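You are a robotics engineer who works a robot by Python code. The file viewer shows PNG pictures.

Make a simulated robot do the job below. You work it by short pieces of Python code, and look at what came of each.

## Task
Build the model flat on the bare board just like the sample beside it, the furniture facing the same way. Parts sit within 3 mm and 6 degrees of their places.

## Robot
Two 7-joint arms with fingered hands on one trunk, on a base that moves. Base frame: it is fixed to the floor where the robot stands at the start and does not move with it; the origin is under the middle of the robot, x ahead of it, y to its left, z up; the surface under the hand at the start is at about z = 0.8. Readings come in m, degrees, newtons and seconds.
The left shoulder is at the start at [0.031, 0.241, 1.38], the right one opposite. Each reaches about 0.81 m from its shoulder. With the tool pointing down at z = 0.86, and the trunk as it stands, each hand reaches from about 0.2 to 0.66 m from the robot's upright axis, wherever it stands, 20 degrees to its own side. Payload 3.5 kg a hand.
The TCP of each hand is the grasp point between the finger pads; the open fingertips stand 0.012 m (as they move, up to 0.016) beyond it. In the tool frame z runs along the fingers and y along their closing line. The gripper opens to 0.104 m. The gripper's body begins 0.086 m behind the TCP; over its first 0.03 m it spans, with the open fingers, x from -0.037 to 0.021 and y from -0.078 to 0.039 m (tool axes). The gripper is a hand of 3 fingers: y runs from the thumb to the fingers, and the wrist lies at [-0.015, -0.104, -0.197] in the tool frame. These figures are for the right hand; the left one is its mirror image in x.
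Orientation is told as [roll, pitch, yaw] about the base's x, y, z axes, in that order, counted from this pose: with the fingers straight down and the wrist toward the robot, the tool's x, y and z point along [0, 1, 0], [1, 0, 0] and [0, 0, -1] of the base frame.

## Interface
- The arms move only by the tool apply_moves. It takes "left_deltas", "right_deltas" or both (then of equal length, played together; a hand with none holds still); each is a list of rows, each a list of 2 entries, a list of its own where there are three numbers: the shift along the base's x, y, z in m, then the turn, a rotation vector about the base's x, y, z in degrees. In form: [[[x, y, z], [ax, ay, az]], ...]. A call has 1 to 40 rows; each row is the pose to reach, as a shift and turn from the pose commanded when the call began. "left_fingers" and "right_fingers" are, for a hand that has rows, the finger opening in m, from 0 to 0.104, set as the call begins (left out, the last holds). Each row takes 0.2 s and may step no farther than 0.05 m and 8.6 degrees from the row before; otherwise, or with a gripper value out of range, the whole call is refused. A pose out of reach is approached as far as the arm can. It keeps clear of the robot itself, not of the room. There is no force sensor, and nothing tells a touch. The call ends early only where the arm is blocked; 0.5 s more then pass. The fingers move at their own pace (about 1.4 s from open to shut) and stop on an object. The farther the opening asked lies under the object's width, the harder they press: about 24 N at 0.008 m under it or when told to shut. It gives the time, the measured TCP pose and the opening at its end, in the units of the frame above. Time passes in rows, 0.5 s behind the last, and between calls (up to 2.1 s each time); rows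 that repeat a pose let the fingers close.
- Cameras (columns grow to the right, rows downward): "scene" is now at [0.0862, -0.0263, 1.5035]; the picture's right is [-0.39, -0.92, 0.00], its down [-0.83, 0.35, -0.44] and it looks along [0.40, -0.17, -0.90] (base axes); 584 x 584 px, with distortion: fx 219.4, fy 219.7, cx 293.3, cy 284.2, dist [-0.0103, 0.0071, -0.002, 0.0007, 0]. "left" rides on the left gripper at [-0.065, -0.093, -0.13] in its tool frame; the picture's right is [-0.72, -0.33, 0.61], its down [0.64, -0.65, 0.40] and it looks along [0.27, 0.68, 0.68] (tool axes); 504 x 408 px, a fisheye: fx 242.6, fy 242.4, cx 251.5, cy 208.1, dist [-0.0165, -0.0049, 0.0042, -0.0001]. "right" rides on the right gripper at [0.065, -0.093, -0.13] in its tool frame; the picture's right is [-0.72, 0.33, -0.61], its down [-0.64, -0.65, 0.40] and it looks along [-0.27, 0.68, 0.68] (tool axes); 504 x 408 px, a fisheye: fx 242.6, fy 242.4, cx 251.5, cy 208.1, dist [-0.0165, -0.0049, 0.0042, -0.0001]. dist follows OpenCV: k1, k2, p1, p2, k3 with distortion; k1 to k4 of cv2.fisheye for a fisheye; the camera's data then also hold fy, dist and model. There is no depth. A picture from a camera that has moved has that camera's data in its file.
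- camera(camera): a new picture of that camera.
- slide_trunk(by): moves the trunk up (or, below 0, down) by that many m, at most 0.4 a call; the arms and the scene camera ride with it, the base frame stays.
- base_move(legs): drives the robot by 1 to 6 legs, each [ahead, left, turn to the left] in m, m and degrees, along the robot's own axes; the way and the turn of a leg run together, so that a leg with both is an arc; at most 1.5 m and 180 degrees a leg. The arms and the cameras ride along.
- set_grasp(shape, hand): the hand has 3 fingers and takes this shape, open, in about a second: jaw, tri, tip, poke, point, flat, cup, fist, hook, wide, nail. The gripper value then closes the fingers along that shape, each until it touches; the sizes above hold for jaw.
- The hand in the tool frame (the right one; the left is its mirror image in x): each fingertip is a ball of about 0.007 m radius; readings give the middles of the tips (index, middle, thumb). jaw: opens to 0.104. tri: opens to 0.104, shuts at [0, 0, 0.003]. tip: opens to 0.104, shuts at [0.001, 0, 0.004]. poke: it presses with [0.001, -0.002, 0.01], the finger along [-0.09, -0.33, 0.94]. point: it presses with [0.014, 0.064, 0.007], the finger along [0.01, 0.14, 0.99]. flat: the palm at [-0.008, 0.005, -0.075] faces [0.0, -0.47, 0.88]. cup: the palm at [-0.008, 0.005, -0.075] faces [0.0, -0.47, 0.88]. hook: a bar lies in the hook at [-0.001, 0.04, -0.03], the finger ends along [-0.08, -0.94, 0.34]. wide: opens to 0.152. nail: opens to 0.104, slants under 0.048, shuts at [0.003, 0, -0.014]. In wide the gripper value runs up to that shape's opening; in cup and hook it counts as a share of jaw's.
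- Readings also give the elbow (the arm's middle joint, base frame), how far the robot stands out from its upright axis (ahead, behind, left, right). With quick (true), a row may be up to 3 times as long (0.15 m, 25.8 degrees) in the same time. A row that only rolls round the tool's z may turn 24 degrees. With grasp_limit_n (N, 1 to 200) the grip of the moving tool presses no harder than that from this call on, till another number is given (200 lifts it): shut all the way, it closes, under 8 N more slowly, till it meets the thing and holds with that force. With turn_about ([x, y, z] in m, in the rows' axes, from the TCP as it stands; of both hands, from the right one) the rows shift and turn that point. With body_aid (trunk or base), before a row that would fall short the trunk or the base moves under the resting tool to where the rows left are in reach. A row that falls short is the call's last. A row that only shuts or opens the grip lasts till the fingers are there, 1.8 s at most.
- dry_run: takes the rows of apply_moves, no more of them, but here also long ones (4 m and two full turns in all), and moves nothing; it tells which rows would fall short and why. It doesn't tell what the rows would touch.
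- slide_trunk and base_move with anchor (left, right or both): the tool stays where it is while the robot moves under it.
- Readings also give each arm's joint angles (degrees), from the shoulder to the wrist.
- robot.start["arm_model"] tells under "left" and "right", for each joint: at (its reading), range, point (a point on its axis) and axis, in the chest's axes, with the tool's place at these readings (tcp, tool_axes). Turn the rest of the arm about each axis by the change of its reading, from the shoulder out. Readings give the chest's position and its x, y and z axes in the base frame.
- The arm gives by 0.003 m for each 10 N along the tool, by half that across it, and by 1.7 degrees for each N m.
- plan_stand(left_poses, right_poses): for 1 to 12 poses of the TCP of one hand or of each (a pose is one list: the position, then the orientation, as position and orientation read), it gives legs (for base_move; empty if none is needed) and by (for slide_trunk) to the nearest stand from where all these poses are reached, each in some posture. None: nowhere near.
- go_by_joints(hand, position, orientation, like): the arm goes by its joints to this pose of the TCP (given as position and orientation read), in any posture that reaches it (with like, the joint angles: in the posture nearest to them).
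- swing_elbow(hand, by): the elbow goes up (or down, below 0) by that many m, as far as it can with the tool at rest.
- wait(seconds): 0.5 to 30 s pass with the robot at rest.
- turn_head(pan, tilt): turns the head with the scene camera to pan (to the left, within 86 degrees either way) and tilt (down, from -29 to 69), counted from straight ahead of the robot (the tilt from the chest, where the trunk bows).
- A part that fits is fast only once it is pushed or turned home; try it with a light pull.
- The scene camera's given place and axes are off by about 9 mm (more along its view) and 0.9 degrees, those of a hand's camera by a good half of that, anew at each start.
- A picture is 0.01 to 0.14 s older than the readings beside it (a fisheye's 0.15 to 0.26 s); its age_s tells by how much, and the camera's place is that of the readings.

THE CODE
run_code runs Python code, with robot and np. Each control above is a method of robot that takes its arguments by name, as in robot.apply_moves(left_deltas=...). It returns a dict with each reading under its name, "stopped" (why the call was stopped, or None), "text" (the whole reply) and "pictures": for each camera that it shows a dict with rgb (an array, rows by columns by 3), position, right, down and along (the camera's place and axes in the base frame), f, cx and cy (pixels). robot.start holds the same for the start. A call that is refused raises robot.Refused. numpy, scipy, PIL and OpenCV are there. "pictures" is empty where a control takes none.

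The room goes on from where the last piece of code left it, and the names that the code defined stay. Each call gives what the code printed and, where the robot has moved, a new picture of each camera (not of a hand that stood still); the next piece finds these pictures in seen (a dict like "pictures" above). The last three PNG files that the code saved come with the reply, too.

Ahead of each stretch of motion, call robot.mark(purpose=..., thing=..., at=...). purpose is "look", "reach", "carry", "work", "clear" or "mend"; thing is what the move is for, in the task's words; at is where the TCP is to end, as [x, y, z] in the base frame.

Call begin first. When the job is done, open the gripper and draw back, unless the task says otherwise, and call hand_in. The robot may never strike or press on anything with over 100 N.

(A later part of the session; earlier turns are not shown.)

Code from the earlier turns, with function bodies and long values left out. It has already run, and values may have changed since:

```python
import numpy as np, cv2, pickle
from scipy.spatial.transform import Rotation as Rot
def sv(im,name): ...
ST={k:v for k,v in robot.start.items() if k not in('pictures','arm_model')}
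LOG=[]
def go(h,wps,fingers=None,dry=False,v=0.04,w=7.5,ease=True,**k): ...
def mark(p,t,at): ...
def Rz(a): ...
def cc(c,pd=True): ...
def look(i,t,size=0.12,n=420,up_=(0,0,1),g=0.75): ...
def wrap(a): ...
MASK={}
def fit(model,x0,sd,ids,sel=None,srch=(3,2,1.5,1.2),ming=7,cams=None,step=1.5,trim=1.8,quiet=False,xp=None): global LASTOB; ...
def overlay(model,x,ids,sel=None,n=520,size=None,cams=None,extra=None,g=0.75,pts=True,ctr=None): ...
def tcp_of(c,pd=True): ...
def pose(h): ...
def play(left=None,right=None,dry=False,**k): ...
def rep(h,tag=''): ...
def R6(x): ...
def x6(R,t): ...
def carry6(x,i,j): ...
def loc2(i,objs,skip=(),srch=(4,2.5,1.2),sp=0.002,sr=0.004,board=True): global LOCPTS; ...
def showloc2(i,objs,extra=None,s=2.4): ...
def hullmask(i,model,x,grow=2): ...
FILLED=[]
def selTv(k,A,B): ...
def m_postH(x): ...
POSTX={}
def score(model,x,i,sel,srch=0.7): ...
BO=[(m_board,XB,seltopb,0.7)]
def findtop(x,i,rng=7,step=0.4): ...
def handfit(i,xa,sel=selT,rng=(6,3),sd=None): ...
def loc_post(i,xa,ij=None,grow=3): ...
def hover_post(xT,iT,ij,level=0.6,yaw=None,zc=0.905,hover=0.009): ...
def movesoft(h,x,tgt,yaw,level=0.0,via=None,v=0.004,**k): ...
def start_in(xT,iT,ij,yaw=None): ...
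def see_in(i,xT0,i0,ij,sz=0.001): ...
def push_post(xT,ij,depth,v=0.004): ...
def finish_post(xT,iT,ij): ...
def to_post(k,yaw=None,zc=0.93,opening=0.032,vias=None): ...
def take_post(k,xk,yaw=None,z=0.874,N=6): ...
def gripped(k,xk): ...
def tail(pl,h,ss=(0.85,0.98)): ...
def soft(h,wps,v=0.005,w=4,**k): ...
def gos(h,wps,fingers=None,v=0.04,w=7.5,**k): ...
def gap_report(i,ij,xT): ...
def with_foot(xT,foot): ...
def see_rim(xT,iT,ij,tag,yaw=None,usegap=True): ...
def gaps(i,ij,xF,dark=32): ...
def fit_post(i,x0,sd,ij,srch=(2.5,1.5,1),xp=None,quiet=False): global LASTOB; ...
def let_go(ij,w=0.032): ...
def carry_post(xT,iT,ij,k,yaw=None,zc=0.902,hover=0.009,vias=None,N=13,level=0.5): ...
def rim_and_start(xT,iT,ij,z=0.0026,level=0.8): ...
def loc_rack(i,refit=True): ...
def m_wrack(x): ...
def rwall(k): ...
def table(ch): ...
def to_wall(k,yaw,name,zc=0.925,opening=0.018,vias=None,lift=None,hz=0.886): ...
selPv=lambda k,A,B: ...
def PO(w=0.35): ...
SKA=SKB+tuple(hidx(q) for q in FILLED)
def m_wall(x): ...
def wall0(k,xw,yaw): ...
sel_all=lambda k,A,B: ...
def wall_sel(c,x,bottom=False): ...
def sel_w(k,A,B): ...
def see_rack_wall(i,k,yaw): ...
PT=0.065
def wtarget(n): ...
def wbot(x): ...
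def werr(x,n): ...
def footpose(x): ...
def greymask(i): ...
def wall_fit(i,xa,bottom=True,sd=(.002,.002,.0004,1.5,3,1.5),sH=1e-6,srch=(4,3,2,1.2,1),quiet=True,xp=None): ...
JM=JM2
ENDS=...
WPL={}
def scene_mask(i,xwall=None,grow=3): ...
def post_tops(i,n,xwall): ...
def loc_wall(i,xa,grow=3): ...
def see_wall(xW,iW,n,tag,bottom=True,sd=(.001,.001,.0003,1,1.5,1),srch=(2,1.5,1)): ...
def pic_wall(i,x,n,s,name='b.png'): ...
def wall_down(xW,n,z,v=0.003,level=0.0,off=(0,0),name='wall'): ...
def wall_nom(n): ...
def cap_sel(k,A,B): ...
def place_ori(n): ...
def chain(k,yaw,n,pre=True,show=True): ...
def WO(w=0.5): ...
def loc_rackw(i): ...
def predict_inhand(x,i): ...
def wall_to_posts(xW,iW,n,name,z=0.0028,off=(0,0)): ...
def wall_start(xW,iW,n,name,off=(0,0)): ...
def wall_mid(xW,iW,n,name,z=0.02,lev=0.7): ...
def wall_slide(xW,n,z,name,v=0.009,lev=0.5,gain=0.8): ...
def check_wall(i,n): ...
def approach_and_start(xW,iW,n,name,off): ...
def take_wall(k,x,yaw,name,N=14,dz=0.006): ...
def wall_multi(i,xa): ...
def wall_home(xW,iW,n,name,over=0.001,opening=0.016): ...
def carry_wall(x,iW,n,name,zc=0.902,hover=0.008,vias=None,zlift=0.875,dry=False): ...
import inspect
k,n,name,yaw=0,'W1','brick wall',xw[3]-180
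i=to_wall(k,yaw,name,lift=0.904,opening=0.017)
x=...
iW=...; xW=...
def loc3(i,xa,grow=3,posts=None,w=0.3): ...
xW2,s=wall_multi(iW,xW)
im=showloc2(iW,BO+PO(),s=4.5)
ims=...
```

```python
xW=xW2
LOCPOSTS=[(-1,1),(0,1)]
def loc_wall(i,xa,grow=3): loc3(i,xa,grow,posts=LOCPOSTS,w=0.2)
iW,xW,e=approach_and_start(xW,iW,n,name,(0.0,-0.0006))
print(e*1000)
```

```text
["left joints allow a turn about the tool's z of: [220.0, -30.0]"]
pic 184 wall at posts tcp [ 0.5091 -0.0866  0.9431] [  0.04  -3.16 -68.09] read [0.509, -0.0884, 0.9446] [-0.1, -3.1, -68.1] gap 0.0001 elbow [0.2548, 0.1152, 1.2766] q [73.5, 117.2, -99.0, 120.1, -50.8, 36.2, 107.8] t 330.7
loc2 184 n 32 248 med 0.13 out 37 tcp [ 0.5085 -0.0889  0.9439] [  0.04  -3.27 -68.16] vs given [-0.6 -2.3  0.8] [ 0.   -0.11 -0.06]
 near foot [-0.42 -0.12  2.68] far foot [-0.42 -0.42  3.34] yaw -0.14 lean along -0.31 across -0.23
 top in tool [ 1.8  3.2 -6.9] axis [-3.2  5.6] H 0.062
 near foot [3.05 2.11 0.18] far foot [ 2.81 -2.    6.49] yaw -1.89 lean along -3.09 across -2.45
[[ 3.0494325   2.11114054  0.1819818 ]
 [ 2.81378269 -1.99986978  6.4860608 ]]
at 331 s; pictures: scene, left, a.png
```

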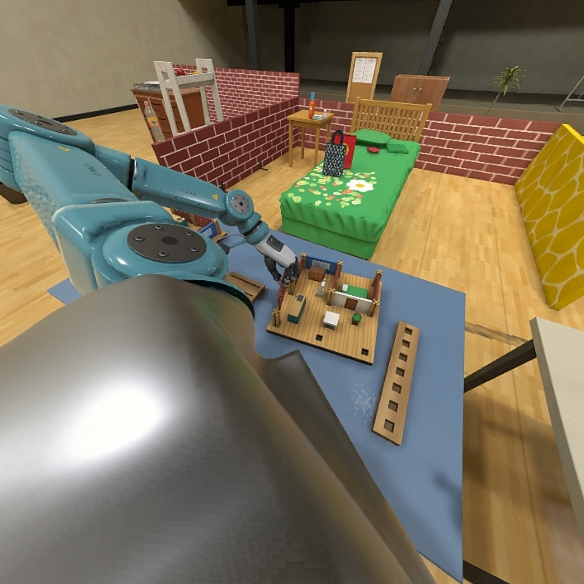

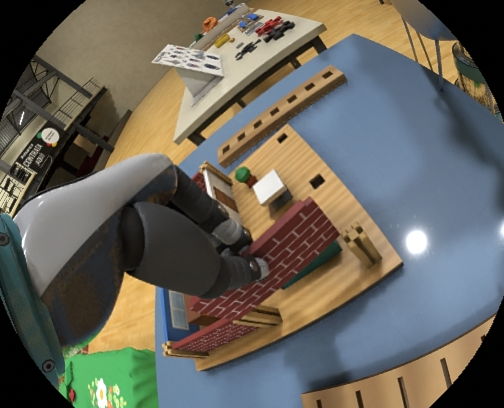

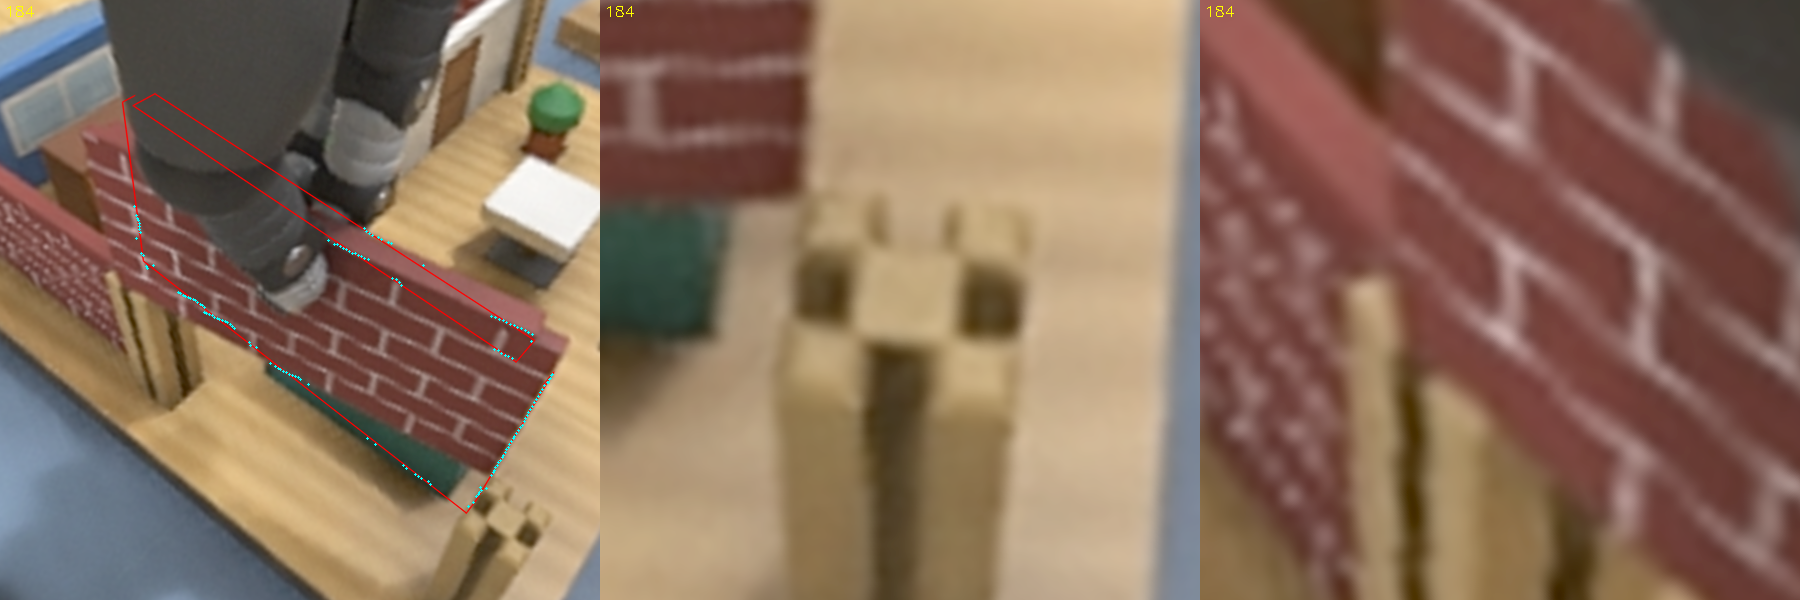

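```python
print(ST['left_fingertips'],ST['left_finger_gap'])
def wall_wide(i,xa,dyaws=np.arange(-16,16.1,2),aa=np.arange(-9,9.1,3),bb=np.arange(-9,9.1,3),top=8):
    p_,R_=tcp_of(i); st=[]
    for a in aa:
        for b in bb:
            for dyaw in dyaws:
                z=R_@np.r_[np.radians([b,a]),-1]; z/=np.linalg.norm(z); R=Rot.align_vectors([z],[R6(xa)[:,2]])[0].as_matrix()@R6(xa)@Rz(dyaw)
                g=xa[:3]-R6(xa)[:,2]*0.01; st.append(np.r_[x6(R,g+z*0.01),xa[6:]])
    s=wall_sel(cc(i),xa,True); sc=np.array([score(m_wall,x,i,s,2.0) for x in st]); out=[]
    for j in np.argsort(-sc)[:top]:
        x=fit(m_wall,st[j],[.003,.003,.001,3,3,3]+[1e-6]*6,[i],sel=s,srch=(3,2,1.5,1),trim=1.2,step=1,ming=6,quiet=True); out.append((score(m_wall,x,i,s,0.5),x))
    out.sort(key=lambda o:-o[0]); print(' scores',[o[0] for o in out]); return wall_fit(i,out[0][1],srch=(1.2,1))
xa=carry6(xW2,183,184)
xN,s=wall_wide(184,xa); werr(xN,n); pic_wall(184,xN,n,s,'a.png')
def fview(i,size=0.06):
    p_,R_=tcp_of(i); return look(i,p_,size,700,up_=(0.01,0,1))['rgb']
sv(np.hstack([fview(182),fview(183),fview(184)]),'b.png')
```

```text
[[-0.0045, 0.0061, 0.0054], [0.0112, 0.0053, 0.0027], [-0.0018, -0.0085, 0.0034]] 0.0001
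 scores [188, 187, 184, 173, 168, 167, 166, 165]
 top in tool [ 1.8  0.6 -7.1] axis [-3.1  2.8] H 0.062
 near foot [ 3.79 -9.94  0.07] far foot [2.04 9.43 6.61] yaw 9.26 lean along -3.21 across 0.33
at 331 s; pictures: a.png
```

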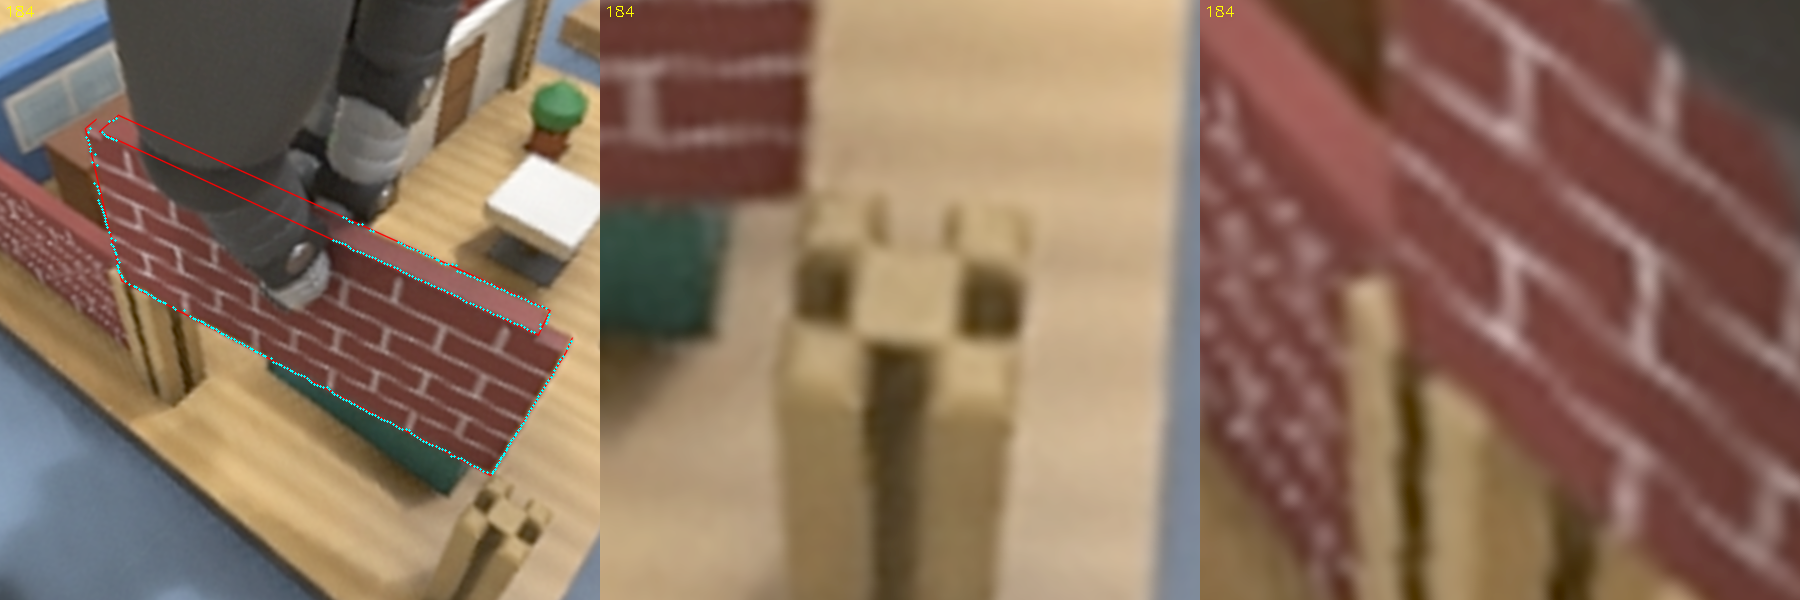

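```python
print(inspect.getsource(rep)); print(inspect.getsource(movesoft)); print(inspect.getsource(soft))
i=rep('left','wall settled?'); loc_wall(i,carry6(xN,184,i)); xa=carry6(xN,184,i); werr(xa,n)
x,s=wall_fit(i,xa,srch=(2,1.5,1)); werr(x,n); print(ST['left_fingertips']); pic_wall(i,x,n,s,'a.png')
print([ (j,LOG[j].get('tag'),LOG[j].get('tips')) for j in range(170,186)] if 'tips' in LOG[184] else LOG[184].keys())
```

```text
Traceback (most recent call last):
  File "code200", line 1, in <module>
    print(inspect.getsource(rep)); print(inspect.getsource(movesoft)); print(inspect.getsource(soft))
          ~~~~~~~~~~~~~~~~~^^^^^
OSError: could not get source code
at 331 s; pictures: none, as the robot has not moved
```

```python
r=robot.camera(camera='left'); print(r.keys()); print(r['text'][:1500])
print(LOG[184].keys())
```

```text
dict_keys(['stopped', 'text', 'taken', 'pictures'])
taken
dict_keys(['position', 'right', 'down', 'along', 'f', 'cx', 'cy', 'fy', 'dist', 'model', 'age_s', 'rgb', 'cam', 'tag', 'st', 'id'])
at 331 s; pictures: none, as the robot has not moved
```

```python
im=r['pictures']['left']['rgb']; d=np.abs(im.astype(float)-LOG[184]['rgb'].astype(float)).mean(2); print(d.mean(),d.max(),r['pictures']['left']['age_s'])
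import cv2
crop=lambda a:cv2.resize(a[170:350,160:380],None,fx=4,fy=4,interpolation=cv2.INTER_CUBIC)
sv(np.hstack([crop(LOG[184]['rgb']),crop(im)]),'a.png')
for j in range(140,185):
    if LOG[j]['cam']=='left':
        st=LOG[j]['st']; print(j,LOG[j]['tag'],st.get('left_finger_gap'),(np.array(st.get('left_fingertips'))*1000).round(1).tolist() if st.get('left_fingertips') is not None else None)
```

```text
8.546719382197324 23.666666666666668 0.188
140 wall started 0.0009 [[-5.7, 5.6, 3.7], [11.8, 7.5, 4.4], [1.1, -8.3, 1.8]]
141 wall half way 0.0005 [[-5.7, 5.6, 3.7], [12.5, 5.8, 4.1], [1.1, -8.3, 1.8]]
142 wall home 0.0006 [[-5.7, 5.6, 3.7], [11.6, 5.1, 3.2], [1.1, -8.3, 1.8]]
143 wall free 0.0171 [[-5.3, 15.6, 3.3], [10.2, 15.9, 3.2], [-0.2, -17.3, 2.8]]
144 over wall 5 0.0172 [[-5.3, 15.6, 3.3], [10.2, 15.9, 3.2], [-0.2, -17.3, 2.8]]
145 around wall 0.0155 [[-5.8, 14.4, 4.2], [10.6, 13.8, 3.8], [-0.7, -14.9, 2.3]]
146 wall gripped 0.0 [[-6.9, 4.3, 3.5], [11.0, 4.7, 4.0], [0.1, -9.3, 2.5]]
147 wall over posts 0.0 [[-6.9, 4.3, 3.5], [11.6, 4.0, 4.4], [0.5, -8.8, 1.8]]
148 wall at posts 0.0 [[-6.9, 4.3, 3.5], [11.6, 4.0, 4.4], [0.5, -8.8, 1.8]]
149 wall started 0.0 [[-6.9, 4.3, 3.5], [11.3, 4.6, 4.4], [0.5, -8.8, 1.8]]
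150 wall half way 0.0 [[-6.9, 4.3, 3.5], [11.3, 4.6, 4.4], [0.5, -8.8, 1.8]]
151 wall home 0.0 [[-6.9, 4.3, 3.5], [11.1, 5.0, 2.9], [0.5, -8.8, 1.8]]
152 wall free 0.0185 [[-7.1, 16.6, 4.3], [11.2, 16.1, 3.3], [0.1, -17.8, 3.6]]
153 over wall 4 0.0188 [[-7.2, 16.2, 4.1], [11.2, 16.1, 3.3], [0.1, -17.8, 3.6]]
154 around wall 0.0124 [[-6.1, 14.0, 4.3], [11.4, 13.8, 4.7], [-1.0, -14.8, 2.6]]
155 wall gripped 0.0 [[-6.2, 5.3, 4.8], [10.4, 5.8, 3.9], [-0.8, -7.3, 3.4]]
156 wall over posts 0.0 [[-5.2, 5.4, 4.7], [10.6, 6.7, 3.2], [0.0, -6.1, 2.7]]
157 wall at posts 0.0 [[-5.2, 5.4, 4.7], [10.6, 6.7, 3.2], [0.0, -6.1, 2.7]]
158 wall started 0.0 [[-5.2, 5.4, 4.7], [11.2, 7.2, 4.3], [0.5, -7.6, 3.2]]
159 wall half way 0.0 [[-5.2, 5.4, 4.7], [11.2, 7.2, 4.3], [0.5, -7.6, 3.2]]
160 wall home 0.0 [[-5.2, 5.4, 4.7], [11.2, 7.2, 4.3], [0.5, -7.6, 3.2]]
161 wall free 0.0164 [[-5.8, 15.4, 4.2], [12.5, 16.2, 3.9], [-0.1, -15.6, 2.9]]
162 over wall 3 0.0167 [[-5.8, 15.4, 4.2], [12.5, 16.2, 3.9], [-0.1, -15.6, 2.9]]
163 around wall 0.0138 [[-5.9, 13.8, 3.9], [11.4, 14.0, 3.8], [-0.4, -14.9, 2.3]]
164 wall gripped 0.0022 [[-5.7, 6.4, 3.0], [10.9, 5.7, 4.2], [-0.1, -7.3, 1.9]]
165 wall over posts 0.002 [[-4.3, 6.1, 1.9], [9.9, 5.9, 4.4], [0.3, -7.0, 1.3]]
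166 wall at posts 0.002 [[-4.3, 6.1, 1.9], [9.9, 5.9, 4.4], [0.3, -7.0, 1.3]]
167 wall at posts 0.002 [[-4.3, 6.1, 1.9], [9.9, 5.9, 4.4], [0.3, -7.0, 1.3]]
168 wall started 0.0022 [[-4.3, 6.1, 1.9], [9.9, 5.9, 4.4], [0.3, -7.0, 1.3]]
169 wall home 0.0014 [[-6.3, 6.2, 2.8], [9.9, 5.9, 4.4], [0.3, -7.0, 1.3]]
170 wall free 0.0153 [[-5.8, 13.8, 3.3], [10.2, 14.0, 4.3], [-0.1, -14.8, 2.6]]
171 over wall 2 0.0173 [[-5.4, 14.9, 3.9], [10.8, 15.9, 3.9], [0.7, -15.5, 3.1]]
172 around wall 0.0126 [[-6.0, 14.1, 4.9], [10.8, 13.4, 4.7], [0.7, -15.5, 3.1]]
173 wall gripped 0.0 [[-5.4, 5.4, 3.6], [10.6, 7.0, 3.5], [-0.3, -7.3, 3.3]]
174 wall over posts 0.0 [[-5.4, 5.4, 3.6], [10.6, 7.2, 4.5], [-0.3, -7.3, 3.3]]
175 wall at posts 0.0 [[-5.4, 5.4, 3.6], [10.6, 7.2, 4.5], [-0.3, -7.3, 3.3]]
176 wall started 0.0 [[-5.4, 5.4, 3.6], [10.6, 5.6, 3.9], [-0.3, -7.3, 3.3]]
177 wall half way 0.0 [[-5.4, 5.4, 3.6], [10.6, 5.6, 3.9], [-0.3, -7.3, 3.3]]
178 wall home 0.0 [[-5.4, 5.4, 3.6], [10.5, 6.0, 2.4], [-0.3, -7.3, 3.3]]
179 wall free 0.0144 [[-6.0, 15.7, 3.7], [11.1, 15.0, 3.8], [0.5, -15.1, 3.4]]
180 over wall 0 0.0152 [[-6.0, 15.8, 3.6], [11.2, 16.0, 3.4], [0.5, -15.1, 3.4]]
181 around wall 0.013 [[-6.4, 13.9, 4.8], [11.1, 14.5, 3.9], [-0.3, -15.1, 3.6]]
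182 wall gripped 0.0001 [[-5.9, 5.3, 4.6], [11.1, 7.5, 3.6], [0.2, -8.3, 3.2]]
183 wall over posts 0.0001 [[-5.8, 5.9, 4.9], [11.1, 7.5, 3.6], [0.4, -6.3, 2.4]]
184 wall at posts 0.0001 [[-4.5, 6.1, 5.4], [11.2, 5.3, 2.7], [-1.8, -8.5, 3.4]]
at 331 s; pictures: a.png
```

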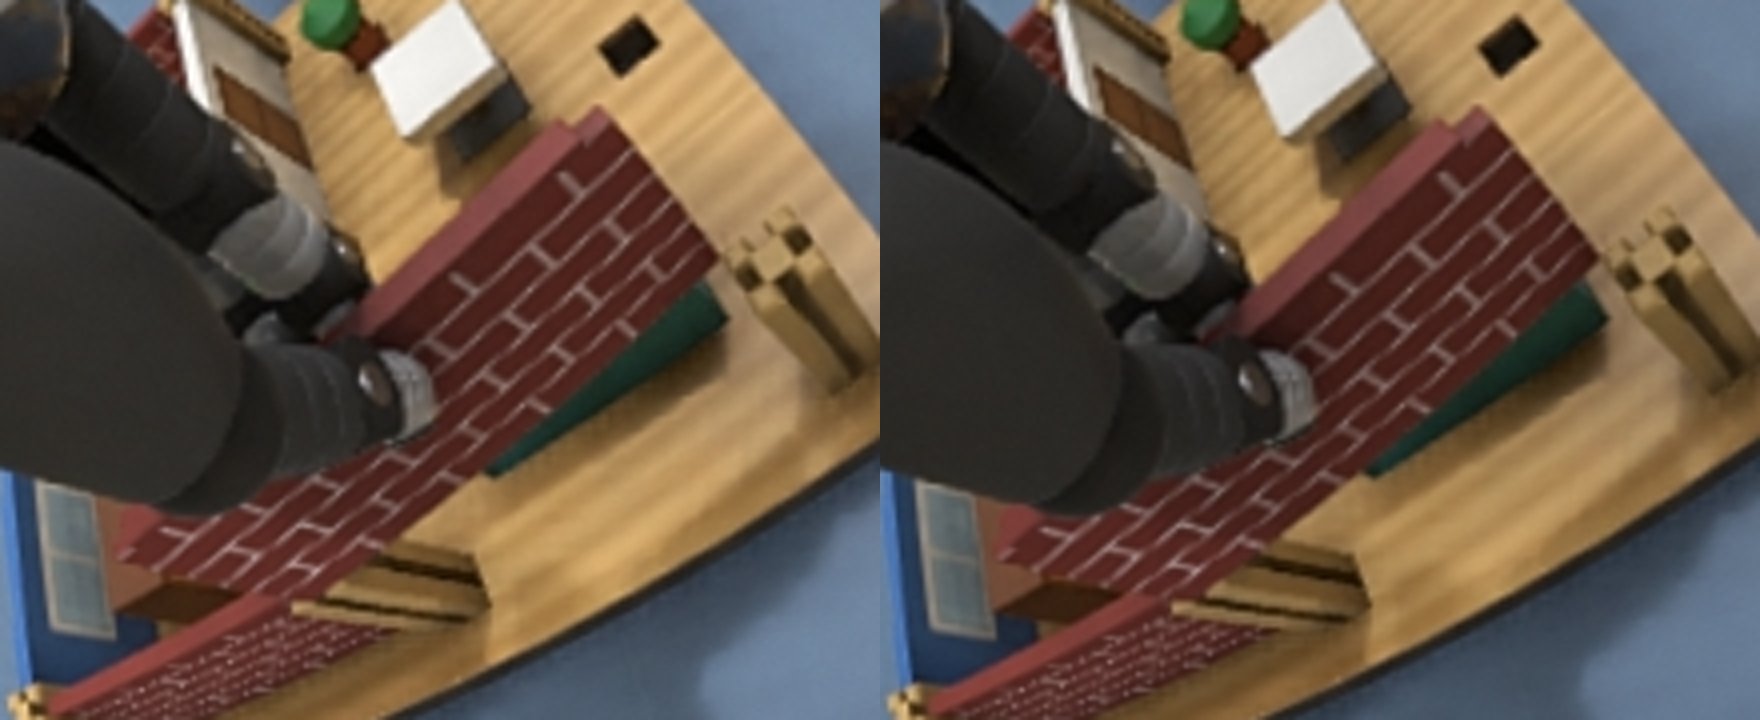

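```python
crop=lambda a:cv2.resize(a[190:310,180:300],None,fx=5,fy=5,interpolation=cv2.INTER_CUBIC)
sv(np.vstack([np.hstack([crop(LOG[j]['rgb']) for j in (182,183,184)]),np.hstack([crop(LOG[j]['rgb']) for j in (173,175,177)])]),'c.png')
for j,x_ in ((183,xW2),(184,xN)):
    p_,R_=tcp_of(j); Rw=R_.T@R6(x_); print(j,(R_.T@(x_[:3]-p_)*1000).round(1),Rw.round(3).tolist())
```

```text
183 [ 1.5  1.2 -6.8] [[0.999, 0.05, -0.005], [0.051, -0.997, 0.061], [-0.002, -0.061, -0.998]]
184 [ 1.8  0.6 -7.1] [[0.992, -0.113, -0.055], [-0.11, -0.993, 0.048], [-0.06, -0.042, -0.997]]
at 331 s; pictures: c.png
```

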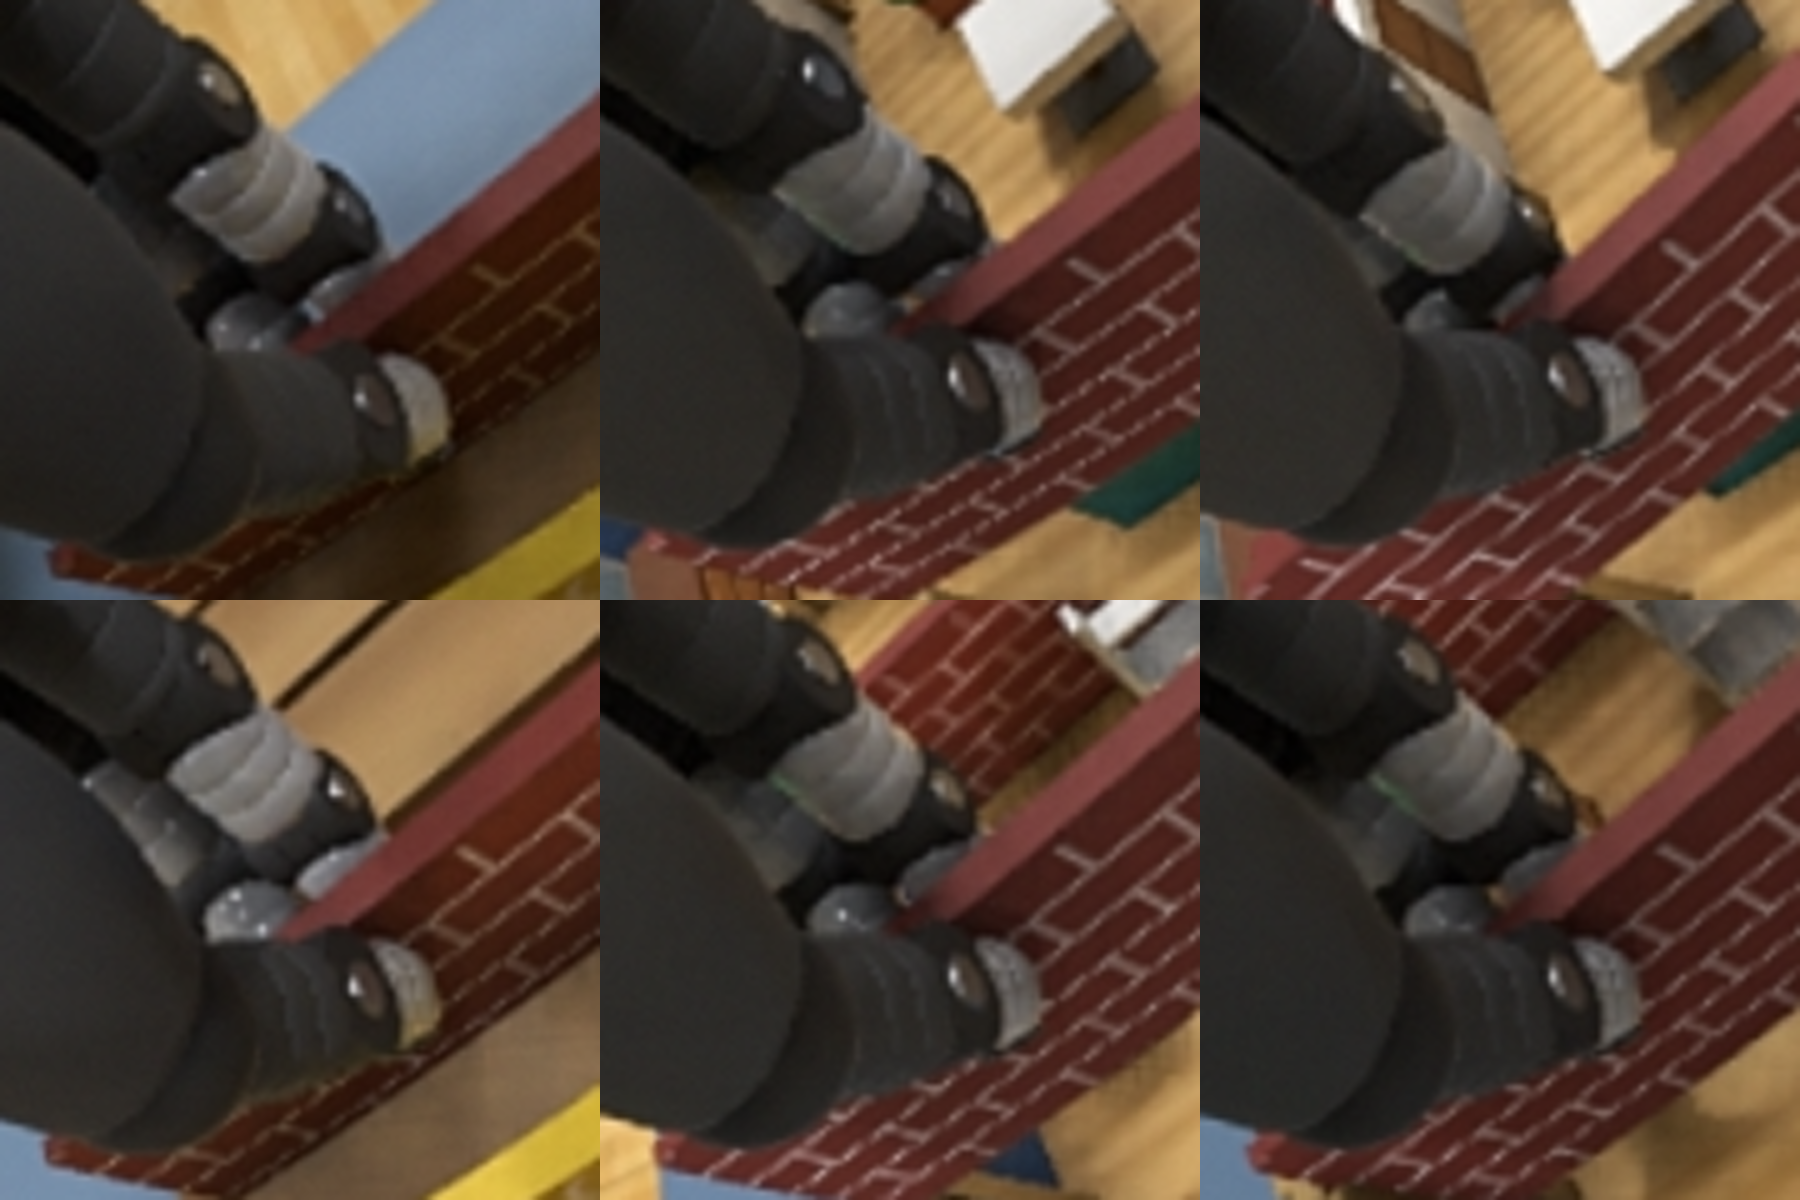

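```python
xW,iW=xN,184
t,yw=wtarget(n); xF=footpose(xW); p_,R_=pose('left')
D=Rz(wrap(yw-xF[3]))@Rot.from_rotvec([-xF[4],-xF[5],0],degrees=True).as_matrix(); f=lambda q:np.array(q)+D@(p_-xF[:3])
off=(0.0,-0.0006); tg=t+Rz(yw)@np.r_[off,0]+[0,0,PT+0.0035]
wp=[(p_+[0,0,0.004],None),(f(tg+[0,0,0.003]),D@R_),(f(tg),None)]
rr=go('left',wp+[(f(tg-[0,0,0.07]),None)],dry=True,w=8.2,v=0.045); print(rr['text'][:300])
if rr['text'].startswith('every'):
    mark('mend',name,f(tg)); soft('left',wp,v=0.005,w=3)
    i=rep('left','wall squared'); loc_wall(i,carry6(xW,iW,i)); xa=carry6(xW,iW,i); werr(xa,n)
    x,s=wall_wide(i,xa,dyaws=np.arange(-12,12.1,2),aa=np.arange(-3,9.1,3),bb=np.arange(-6,3.1,3)); e=werr(x,n); pic_wall(i,x,n,s,'a.png'); post_tops(i,n,x); iW,xW=i,x; print(ST['left_fingertips'])
```

```text
DRY: every row is in reach
every row is in reach
left fingertips at the last pose, as now bent (base frame): [[0.506, -0.095, 0.871], [0.522, -0.091, 0.872], [0.507, -0.08, 0.872]]
["left joints allow a turn about the tool's z of: [220.0, -40.0]"]
pic 185 wall squared tcp [ 0.5104 -0.0878  0.9451] [ -3.1   -2.83 -77.21] read [0.5099, -0.088, 0.9471] [-3.1, -3.0, -77.3] gap 0.0001 elbow [0.2771, 0.11, 1.2672] q [74.5, 112.8, -97.3, 114.0, -47.3, 47.1, 101.3] t 332.3
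loc2 185 n 28 249 med 0.15 out 26 tcp [ 0.5095 -0.0887  0.9449] [ -3.06  -2.93 -76.83] vs given [-0.9 -0.9 -0.3] [ 0.04 -0.1   0.38]
 near foot [ 0.83 -0.92  4.01] far foot [ 0.83 -0.04  4.17] yaw 0.42 lean along -0.08 across 0.16
 scores [223, 223, 223, 223, 198, 187, 171, 170]
 top in tool [ 1.1  0.7 -6.8] axis [-1.   3.7] H 0.062
 near foot [-1.81  6.66  6.04] far foot [-2.49 -5.3   1.66] yaw -5.72 lean along 1.99 across -1.03
 post tops off [[-0.13, -1.05], [0.33, -1.16]]
[[-0.0054, 0.0048, 0.0049], [0.0113, 0.0056, 0.0029], [-0.0018, -0.0085, 0.0034]]
at 332 s; pictures: scene, left, a.png
```

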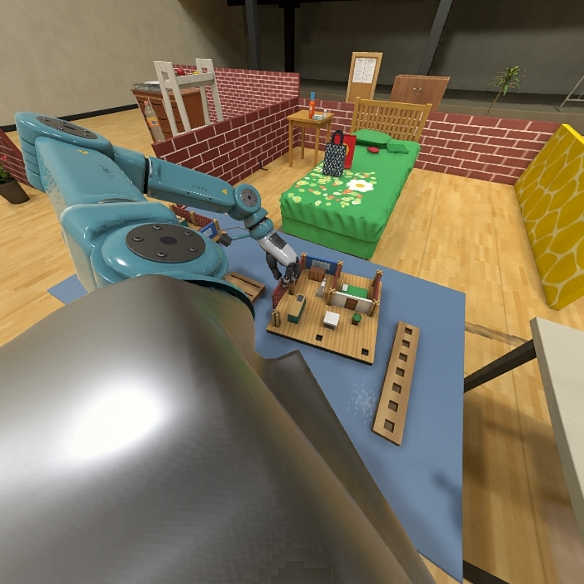

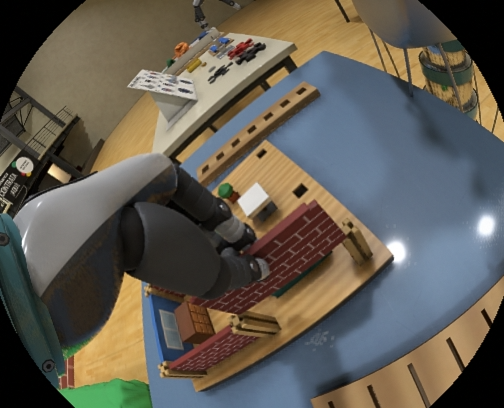

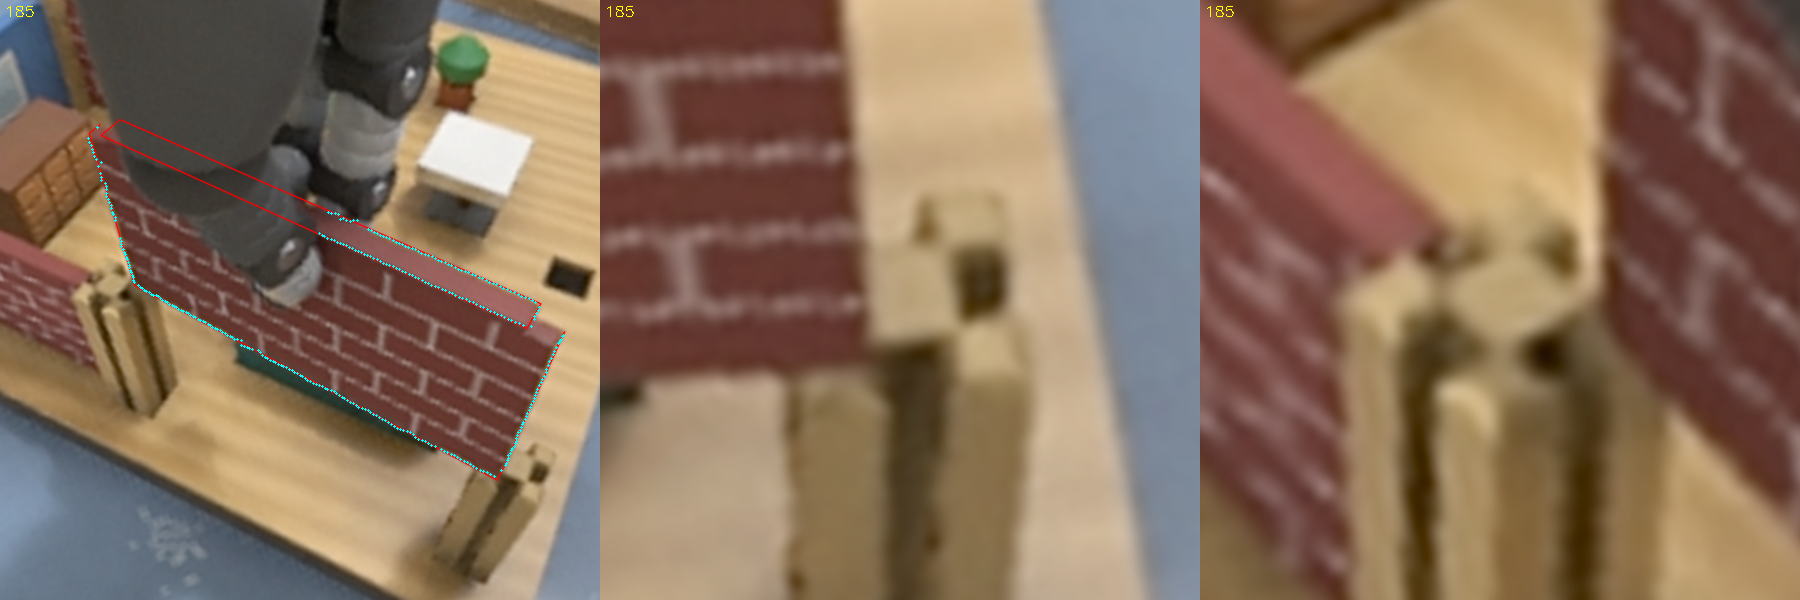

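```python
def inhand(j,x_):
    p_,R_=tcp_of(j); Rw=R_.T@R6(x_); print(j,'top in tool',(R_.T@(x_[:3]-p_)*1000).round(1),'yaw in hand %.1f'%np.degrees(np.arctan2(-Rw[1,0],Rw[0,0])),'axis',np.degrees(Rw[:2,2]).round(1))
inhand(183,xW2); inhand(184,xN); inhand(185,xW)
r=robot.camera(camera='left'); ims=[LOG[185]['rgb'],r['pictures']['left']['rgb']]
r=robot.wait(seconds=0.8); print(r['left_fingertips'],r['clock'])
r=robot.camera(camera='left'); ims.append(r['pictures']['left']['rgb'])
crop=lambda a:cv2.resize(a[180:330,180:360],None,fx=3.4,fy=3.4,interpolation=cv2.INTER_CUBIC)
sv(np.vstack([np.hstack([crop(a) for a in ims]),np.hstack([crop(LOG[j]['rgb']) for j in (182,183,184)])]),'c.png')
```

```text
183 top in tool [ 1.5  1.2 -6.8] yaw in hand -2.9 axis [-0.3  3.5]
184 top in tool [ 1.8  0.6 -7.1] yaw in hand 6.3 axis [-3.1  2.8]
185 top in tool [ 1.1  0.7 -6.8] yaw in hand 0.3 axis [-1.   3.7]
[[-0.0054, 0.0048, 0.0049], [0.0109, 0.0066, 0.0045], [0.0009, -0.0086, 0.0026]] 333.1
at 333 s; pictures: scene, c.png
```

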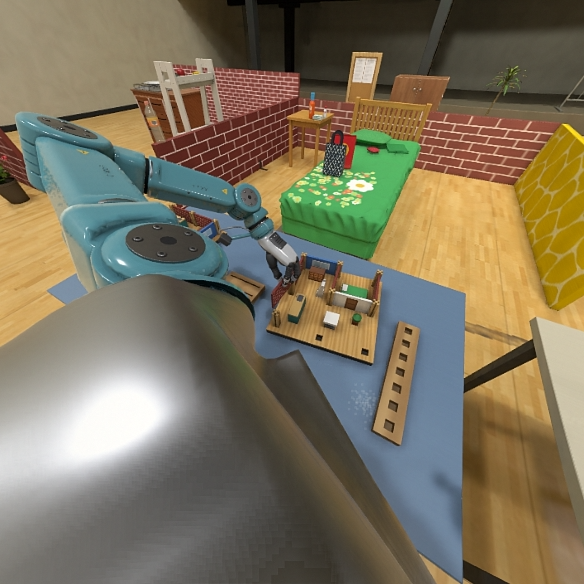

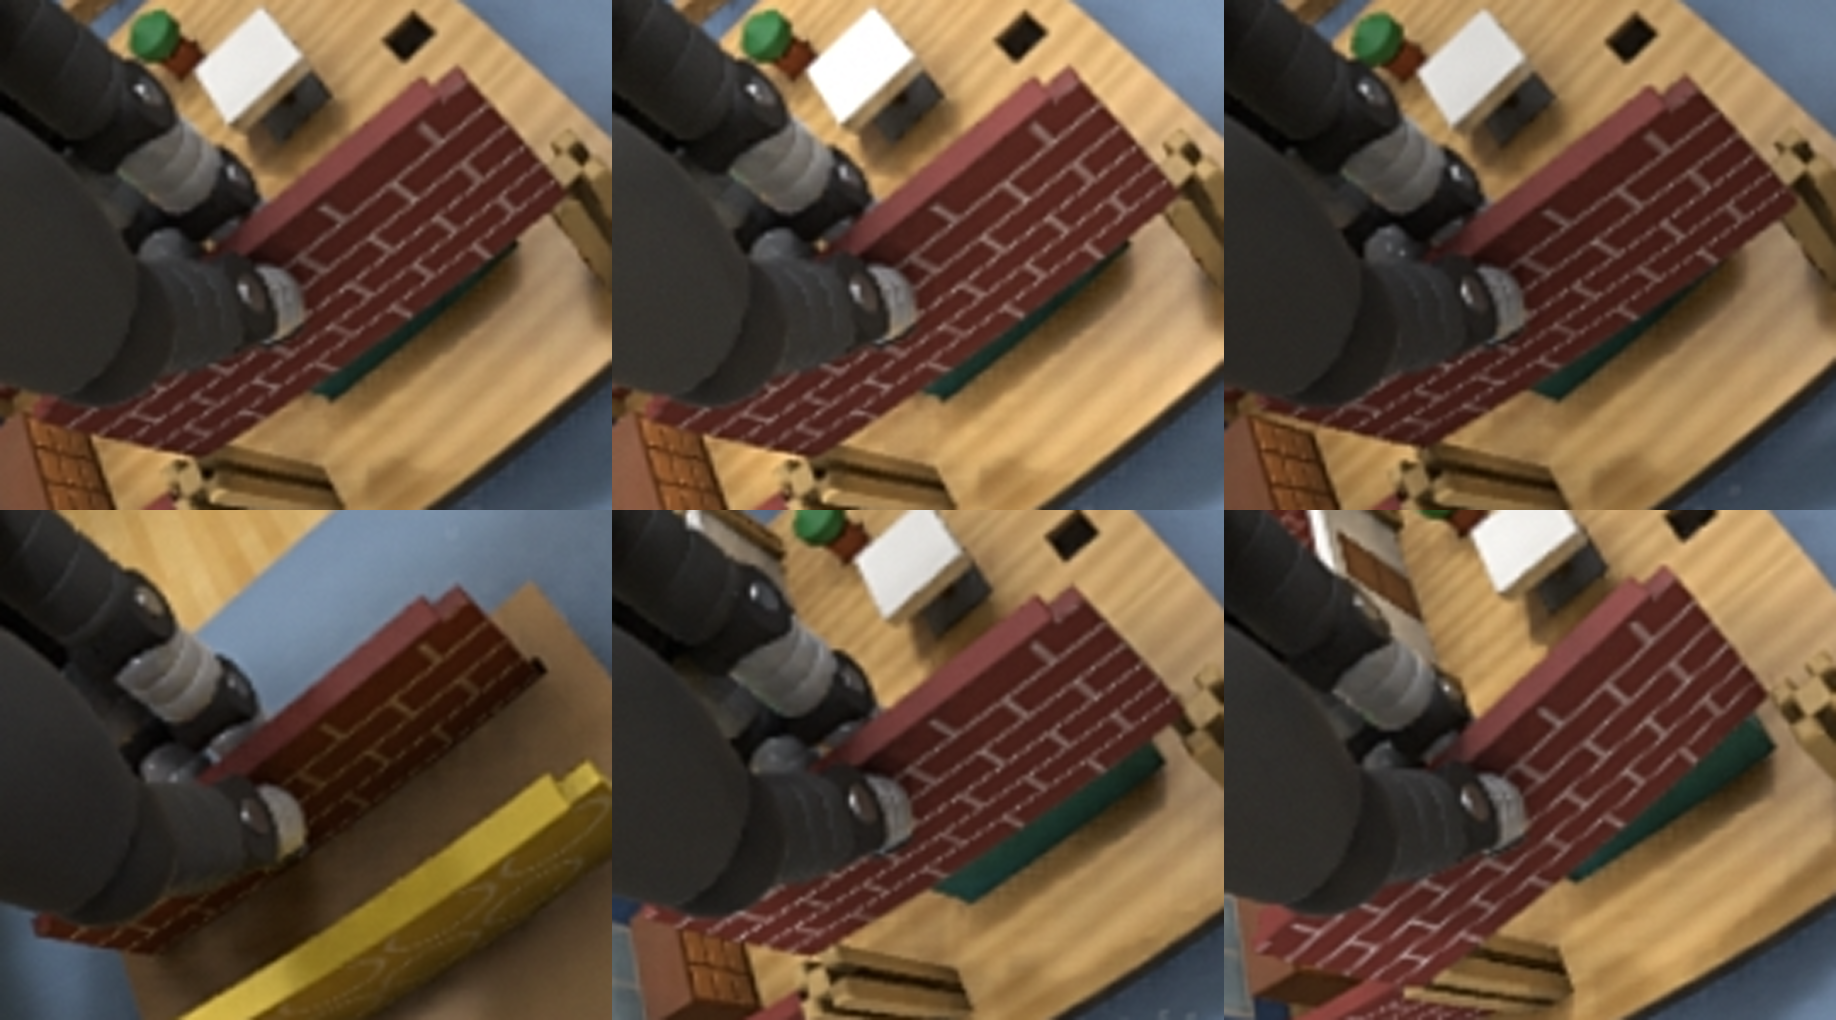

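```python
def track(iW,xW,tag='watch'):
    i=rep('left',tag); loc_wall(i,carry6(xW,iW,i)); xa=carry6(xW,iW,i)
    x,s=wall_wide(i,xa,dyaws=np.arange(-12,12.1,2),aa=np.arange(0,6.1,3),bb=np.arange(-4,2.1,2),top=4); e=werr(x,n); inhand(i,x); return i,x,s
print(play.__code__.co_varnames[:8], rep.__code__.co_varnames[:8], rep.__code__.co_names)
```

```text
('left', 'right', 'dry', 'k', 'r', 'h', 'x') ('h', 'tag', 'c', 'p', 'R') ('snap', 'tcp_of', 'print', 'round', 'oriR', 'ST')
at 333 s; pictures: none, as the robot has not moved
```

```python
iW,xW,s=track(iW,xW)
for _ in range(2):
    r=robot.wait(seconds=0.5); print(r['left_fingertips'],r['left_finger_gap'],r['clock'])
    iW,xW,s=track(iW,xW)
pic_wall(iW,xW,n,s,'a.png')
```

```text
pic 186 watch tcp [ 0.5105 -0.0879  0.9453] [ -3.07  -2.84 -77.19] read [0.5099, -0.088, 0.9471] [-3.1, -3.0, -77.3] gap 0.0001 elbow [0.2771, 0.11, 1.2672] q [74.5, 112.8, -97.3, 114.0, -47.3, 47.1, 101.3] t 332.3
loc2 186 n 32 249 med 0.15 out 42 tcp [ 0.5095 -0.0886  0.9452] [ -3.01  -2.94 -77.3 ] vs given [-0.9 -0.8 -0.1] [ 0.06 -0.09 -0.11]
 scores [219, 219, 219, 167]
 top in tool [ 1.4  1.2 -6.4] axis [-0.6  3.9] H 0.062
 near foot [-1.34  9.85  6.36] far foot [-2.95 -9.08  1.23] yaw -9.08 lean along 2.28 across -1.21
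186 top in tool [ 1.4  1.2 -6.4] yaw in hand -2.5 axis [-0.6  3.9]
[[-0.0054, 0.0048, 0.0049], [0.0109, 0.0066, 0.0045], [0.0009, -0.0086, 0.0026]] 0.0001 333.6
pic 187 watch tcp [ 0.5104 -0.0877  0.9453] [ -3.07  -2.84 -77.18] read [0.5099, -0.088, 0.9471] [-3.1, -3.0, -77.3] gap 0.0001 elbow [0.2771, 0.11, 1.2672] q [74.5, 112.8, -97.3, 114.0, -47.3, 47.1, 101.3] t 332.3
loc2 187 n 31 248 med 0.15 out 42 tcp [ 0.5095 -0.0886  0.9452] [ -3.01  -2.93 -77.28] vs given [-0.9 -0.8 -0.1] [ 0.06 -0.09 -0.1 ]
 scores [217, 217, 217, 161]
 top in tool [ 1.4  1.3 -6.2] axis [-0.6  3.9] H 0.062
 near foot [-1.35  9.9   6.19] far foot [-2.97 -9.14  1.11] yaw -9.13 lean along 2.24 across -1.26
187 top in tool [ 1.4  1.3 -6.2] yaw in hand -2.6 axis [-0.6  3.9]
[[-0.0054, 0.0048, 0.0049], [0.0109, 0.0066, 0.0045], [0.0009, -0.0086, 0.0026]] 0.0001 334.1
pic 188 watch tcp [ 0.5104 -0.0877  0.9453] [ -3.07  -2.84 -77.18] read [0.5099, -0.088, 0.9471] [-3.1, -3.0, -77.3] gap 0.0001 elbow [0.2771, 0.11, 1.2672] q [74.5, 112.8, -97.3, 114.0, -47.3, 47.1, 101.3] t 332.3
loc2 188 n 32 248 med 0.15 out 37 tcp [ 0.5095 -0.0885  0.9452] [ -3.01  -2.93 -77.28] vs given [-0.9 -0.8 -0.1] [ 0.06 -0.09 -0.1 ]
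 scores [219, 219, 219, 160]
 top in tool [ 1.4  1.4 -6.1] axis [-0.7  3.9] H 0.062
 near foot [-1.32  9.84  6.1 ] far foot [-2.93 -9.13  1.07] yaw -9.10 lean along 2.22 across -1.28
188 top in tool [ 1.4  1.4 -6.1] yaw in hand -2.6 axis [-0.7  3.9]
at 334 s; pictures: scene, a.png
```

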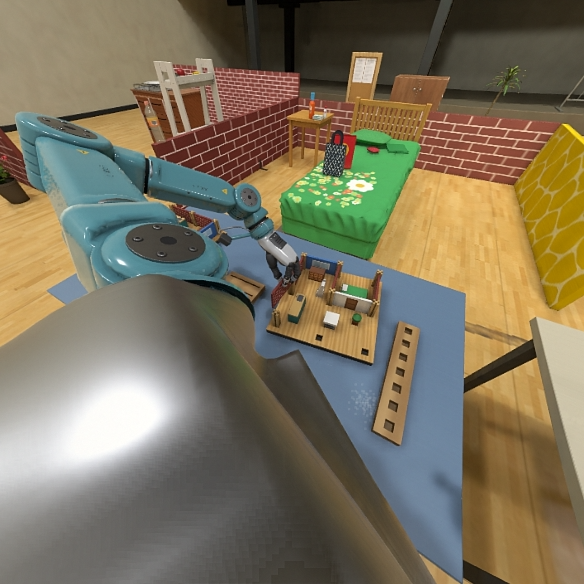

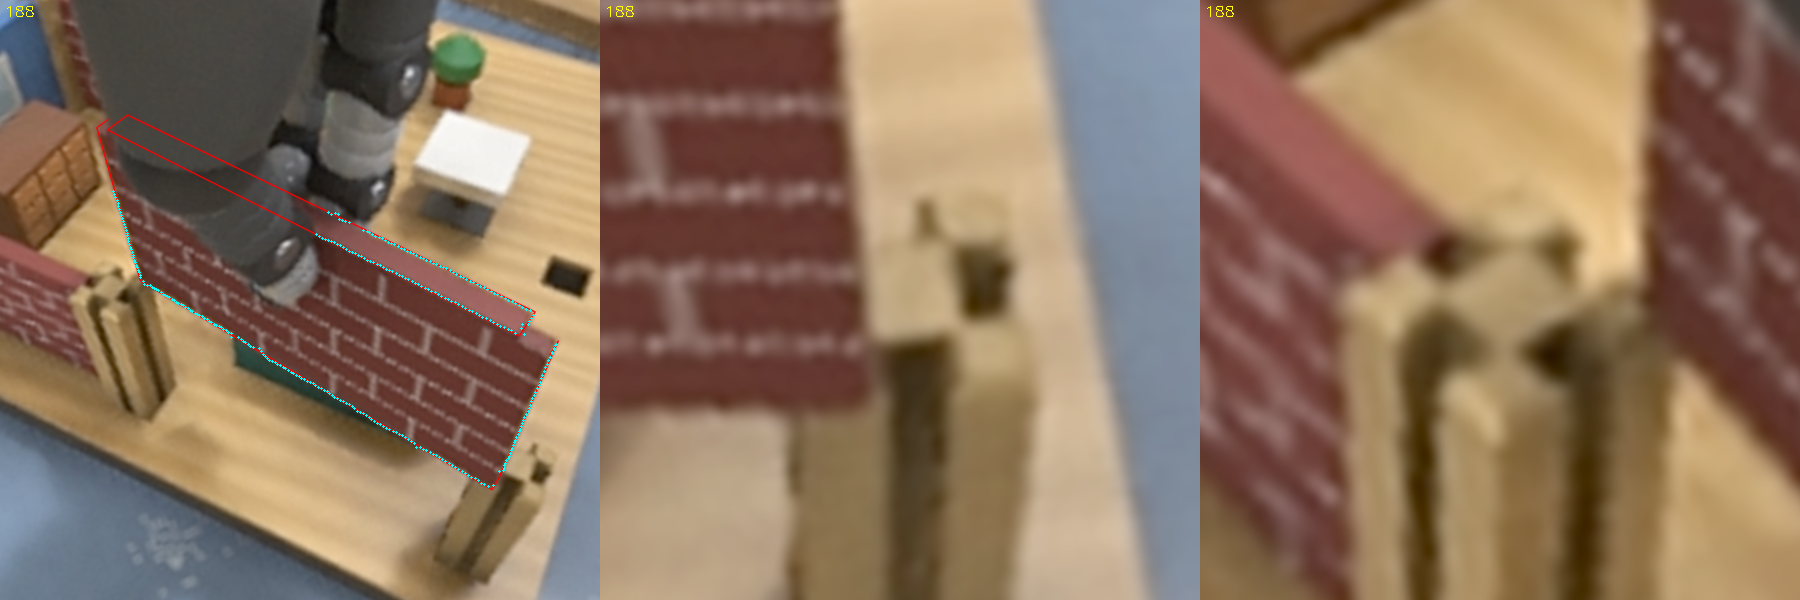

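```python
t,yw=wtarget(n); xF=footpose(xW); p_,R_=pose('left')
D=Rz(wrap(yw-xF[3]))@Rot.from_rotvec([-xF[4],-xF[5],0],degrees=True).as_matrix(); f=lambda q:np.array(q)+D@(p_-xF[:3])
off=(0.0,-0.0006); tg=t+Rz(yw)@np.r_[off,0]+[0,0,PT+0.003]
wp=[(p_+[0,0,0.003],None),(f(tg+[0,0,0.002]),D@R_),(f(tg),None)]
mark('mend',name,f(tg)); soft('left',wp,v=0.005,w=3)
iW,xW,s=track(iW,xW,'wall squared'); e=werr(xW,n); pic_wall(iW,xW,n,s,'a.png')
good=lambda e:np.abs(e[:,0]-off[0]).max()<0.001 and np.abs(e[:,1]-off[1]).max()<0.0013 and e[:,2].min()>0.0008
print(good(e))
if good(e): iW,xW,e=wall_start(xW,iW,n,name,off=off); inhand(iW,xW)
```

```text
["left joints allow a turn about the tool's z of: [220.0, -30.0]"]
pic 189 wall squared tcp [ 0.5099 -0.0883  0.9445] [ -0.94  -4.18 -68.28] read [0.5093, -0.0877, 0.9458] [-1.1, -4.1, -68.3] gap 0.0001 elbow [0.2564, 0.1111, 1.2786] q [73.3, 116.8, -99.1, 118.8, -47.7, 37.1, 105.3] t 335.6
loc2 189 n 32 238 med 0.11 out 38 tcp [ 0.5089 -0.0888  0.9441] [ -0.83  -4.12 -68.33] vs given [-1.  -0.5 -0.4] [ 0.1   0.06 -0.05]
 scores [220, 220, 220, 172]
 top in tool [ 1.3  1.1 -6.5] axis [-0.5  4. ] H 0.062
 near foot [-0.81 -0.24  3.17] far foot [-0.82 -0.92  2.58] yaw -0.32 lean along 0.28 across 0.16
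189 top in tool [ 1.3  1.1 -6.5] yaw in hand -2.9 axis [-0.5  4. ]
 near foot [-0.81 -0.24  3.17] far foot [-0.82 -0.92  2.58] yaw -0.32 lean along 0.28 across 0.16
True
["left joints allow a turn about the tool's z of: [230.0, -30.0]"]
pic 190 wall started tcp [ 0.5091 -0.0878  0.9354] [ -0.94  -4.17 -67.82] read [0.5106, -0.0878, 0.9354] [-1.0, -4.1, -67.8] gap 0.0001 elbow [0.2621, 0.1092, 1.2747] q [73.4, 115.9, -100.9, 118.1, -47.2, 35.5, 104.1] t 336.9
loc2 190 n 32 241 med 0.11 out 45 tcp [ 0.5092 -0.0883  0.9343] [ -0.82  -4.2  -67.84] vs given [ 0.1 -0.5 -1. ] [ 0.11 -0.04 -0.02]
 near foot [-0.29 -0.48 -6.58] far foot [-0.29 -0.14 -7.14] yaw 0.16 lean along 0.26 across 0.25
 top in tool [ 1.4  1.4 -6.1] axis [-0.7  3.9] H 0.062
 near foot [-0.09 -0.99 -7.14] far foot [-0.09 -0.46 -7.43] yaw 0.25 lean along 0.14 across 0.35
190 top in tool [ 1.4  1.4 -6.1] yaw in hand -2.8 axis [-0.7  3.9]
at 337 s; pictures: scene, left, a.png, b.png
```

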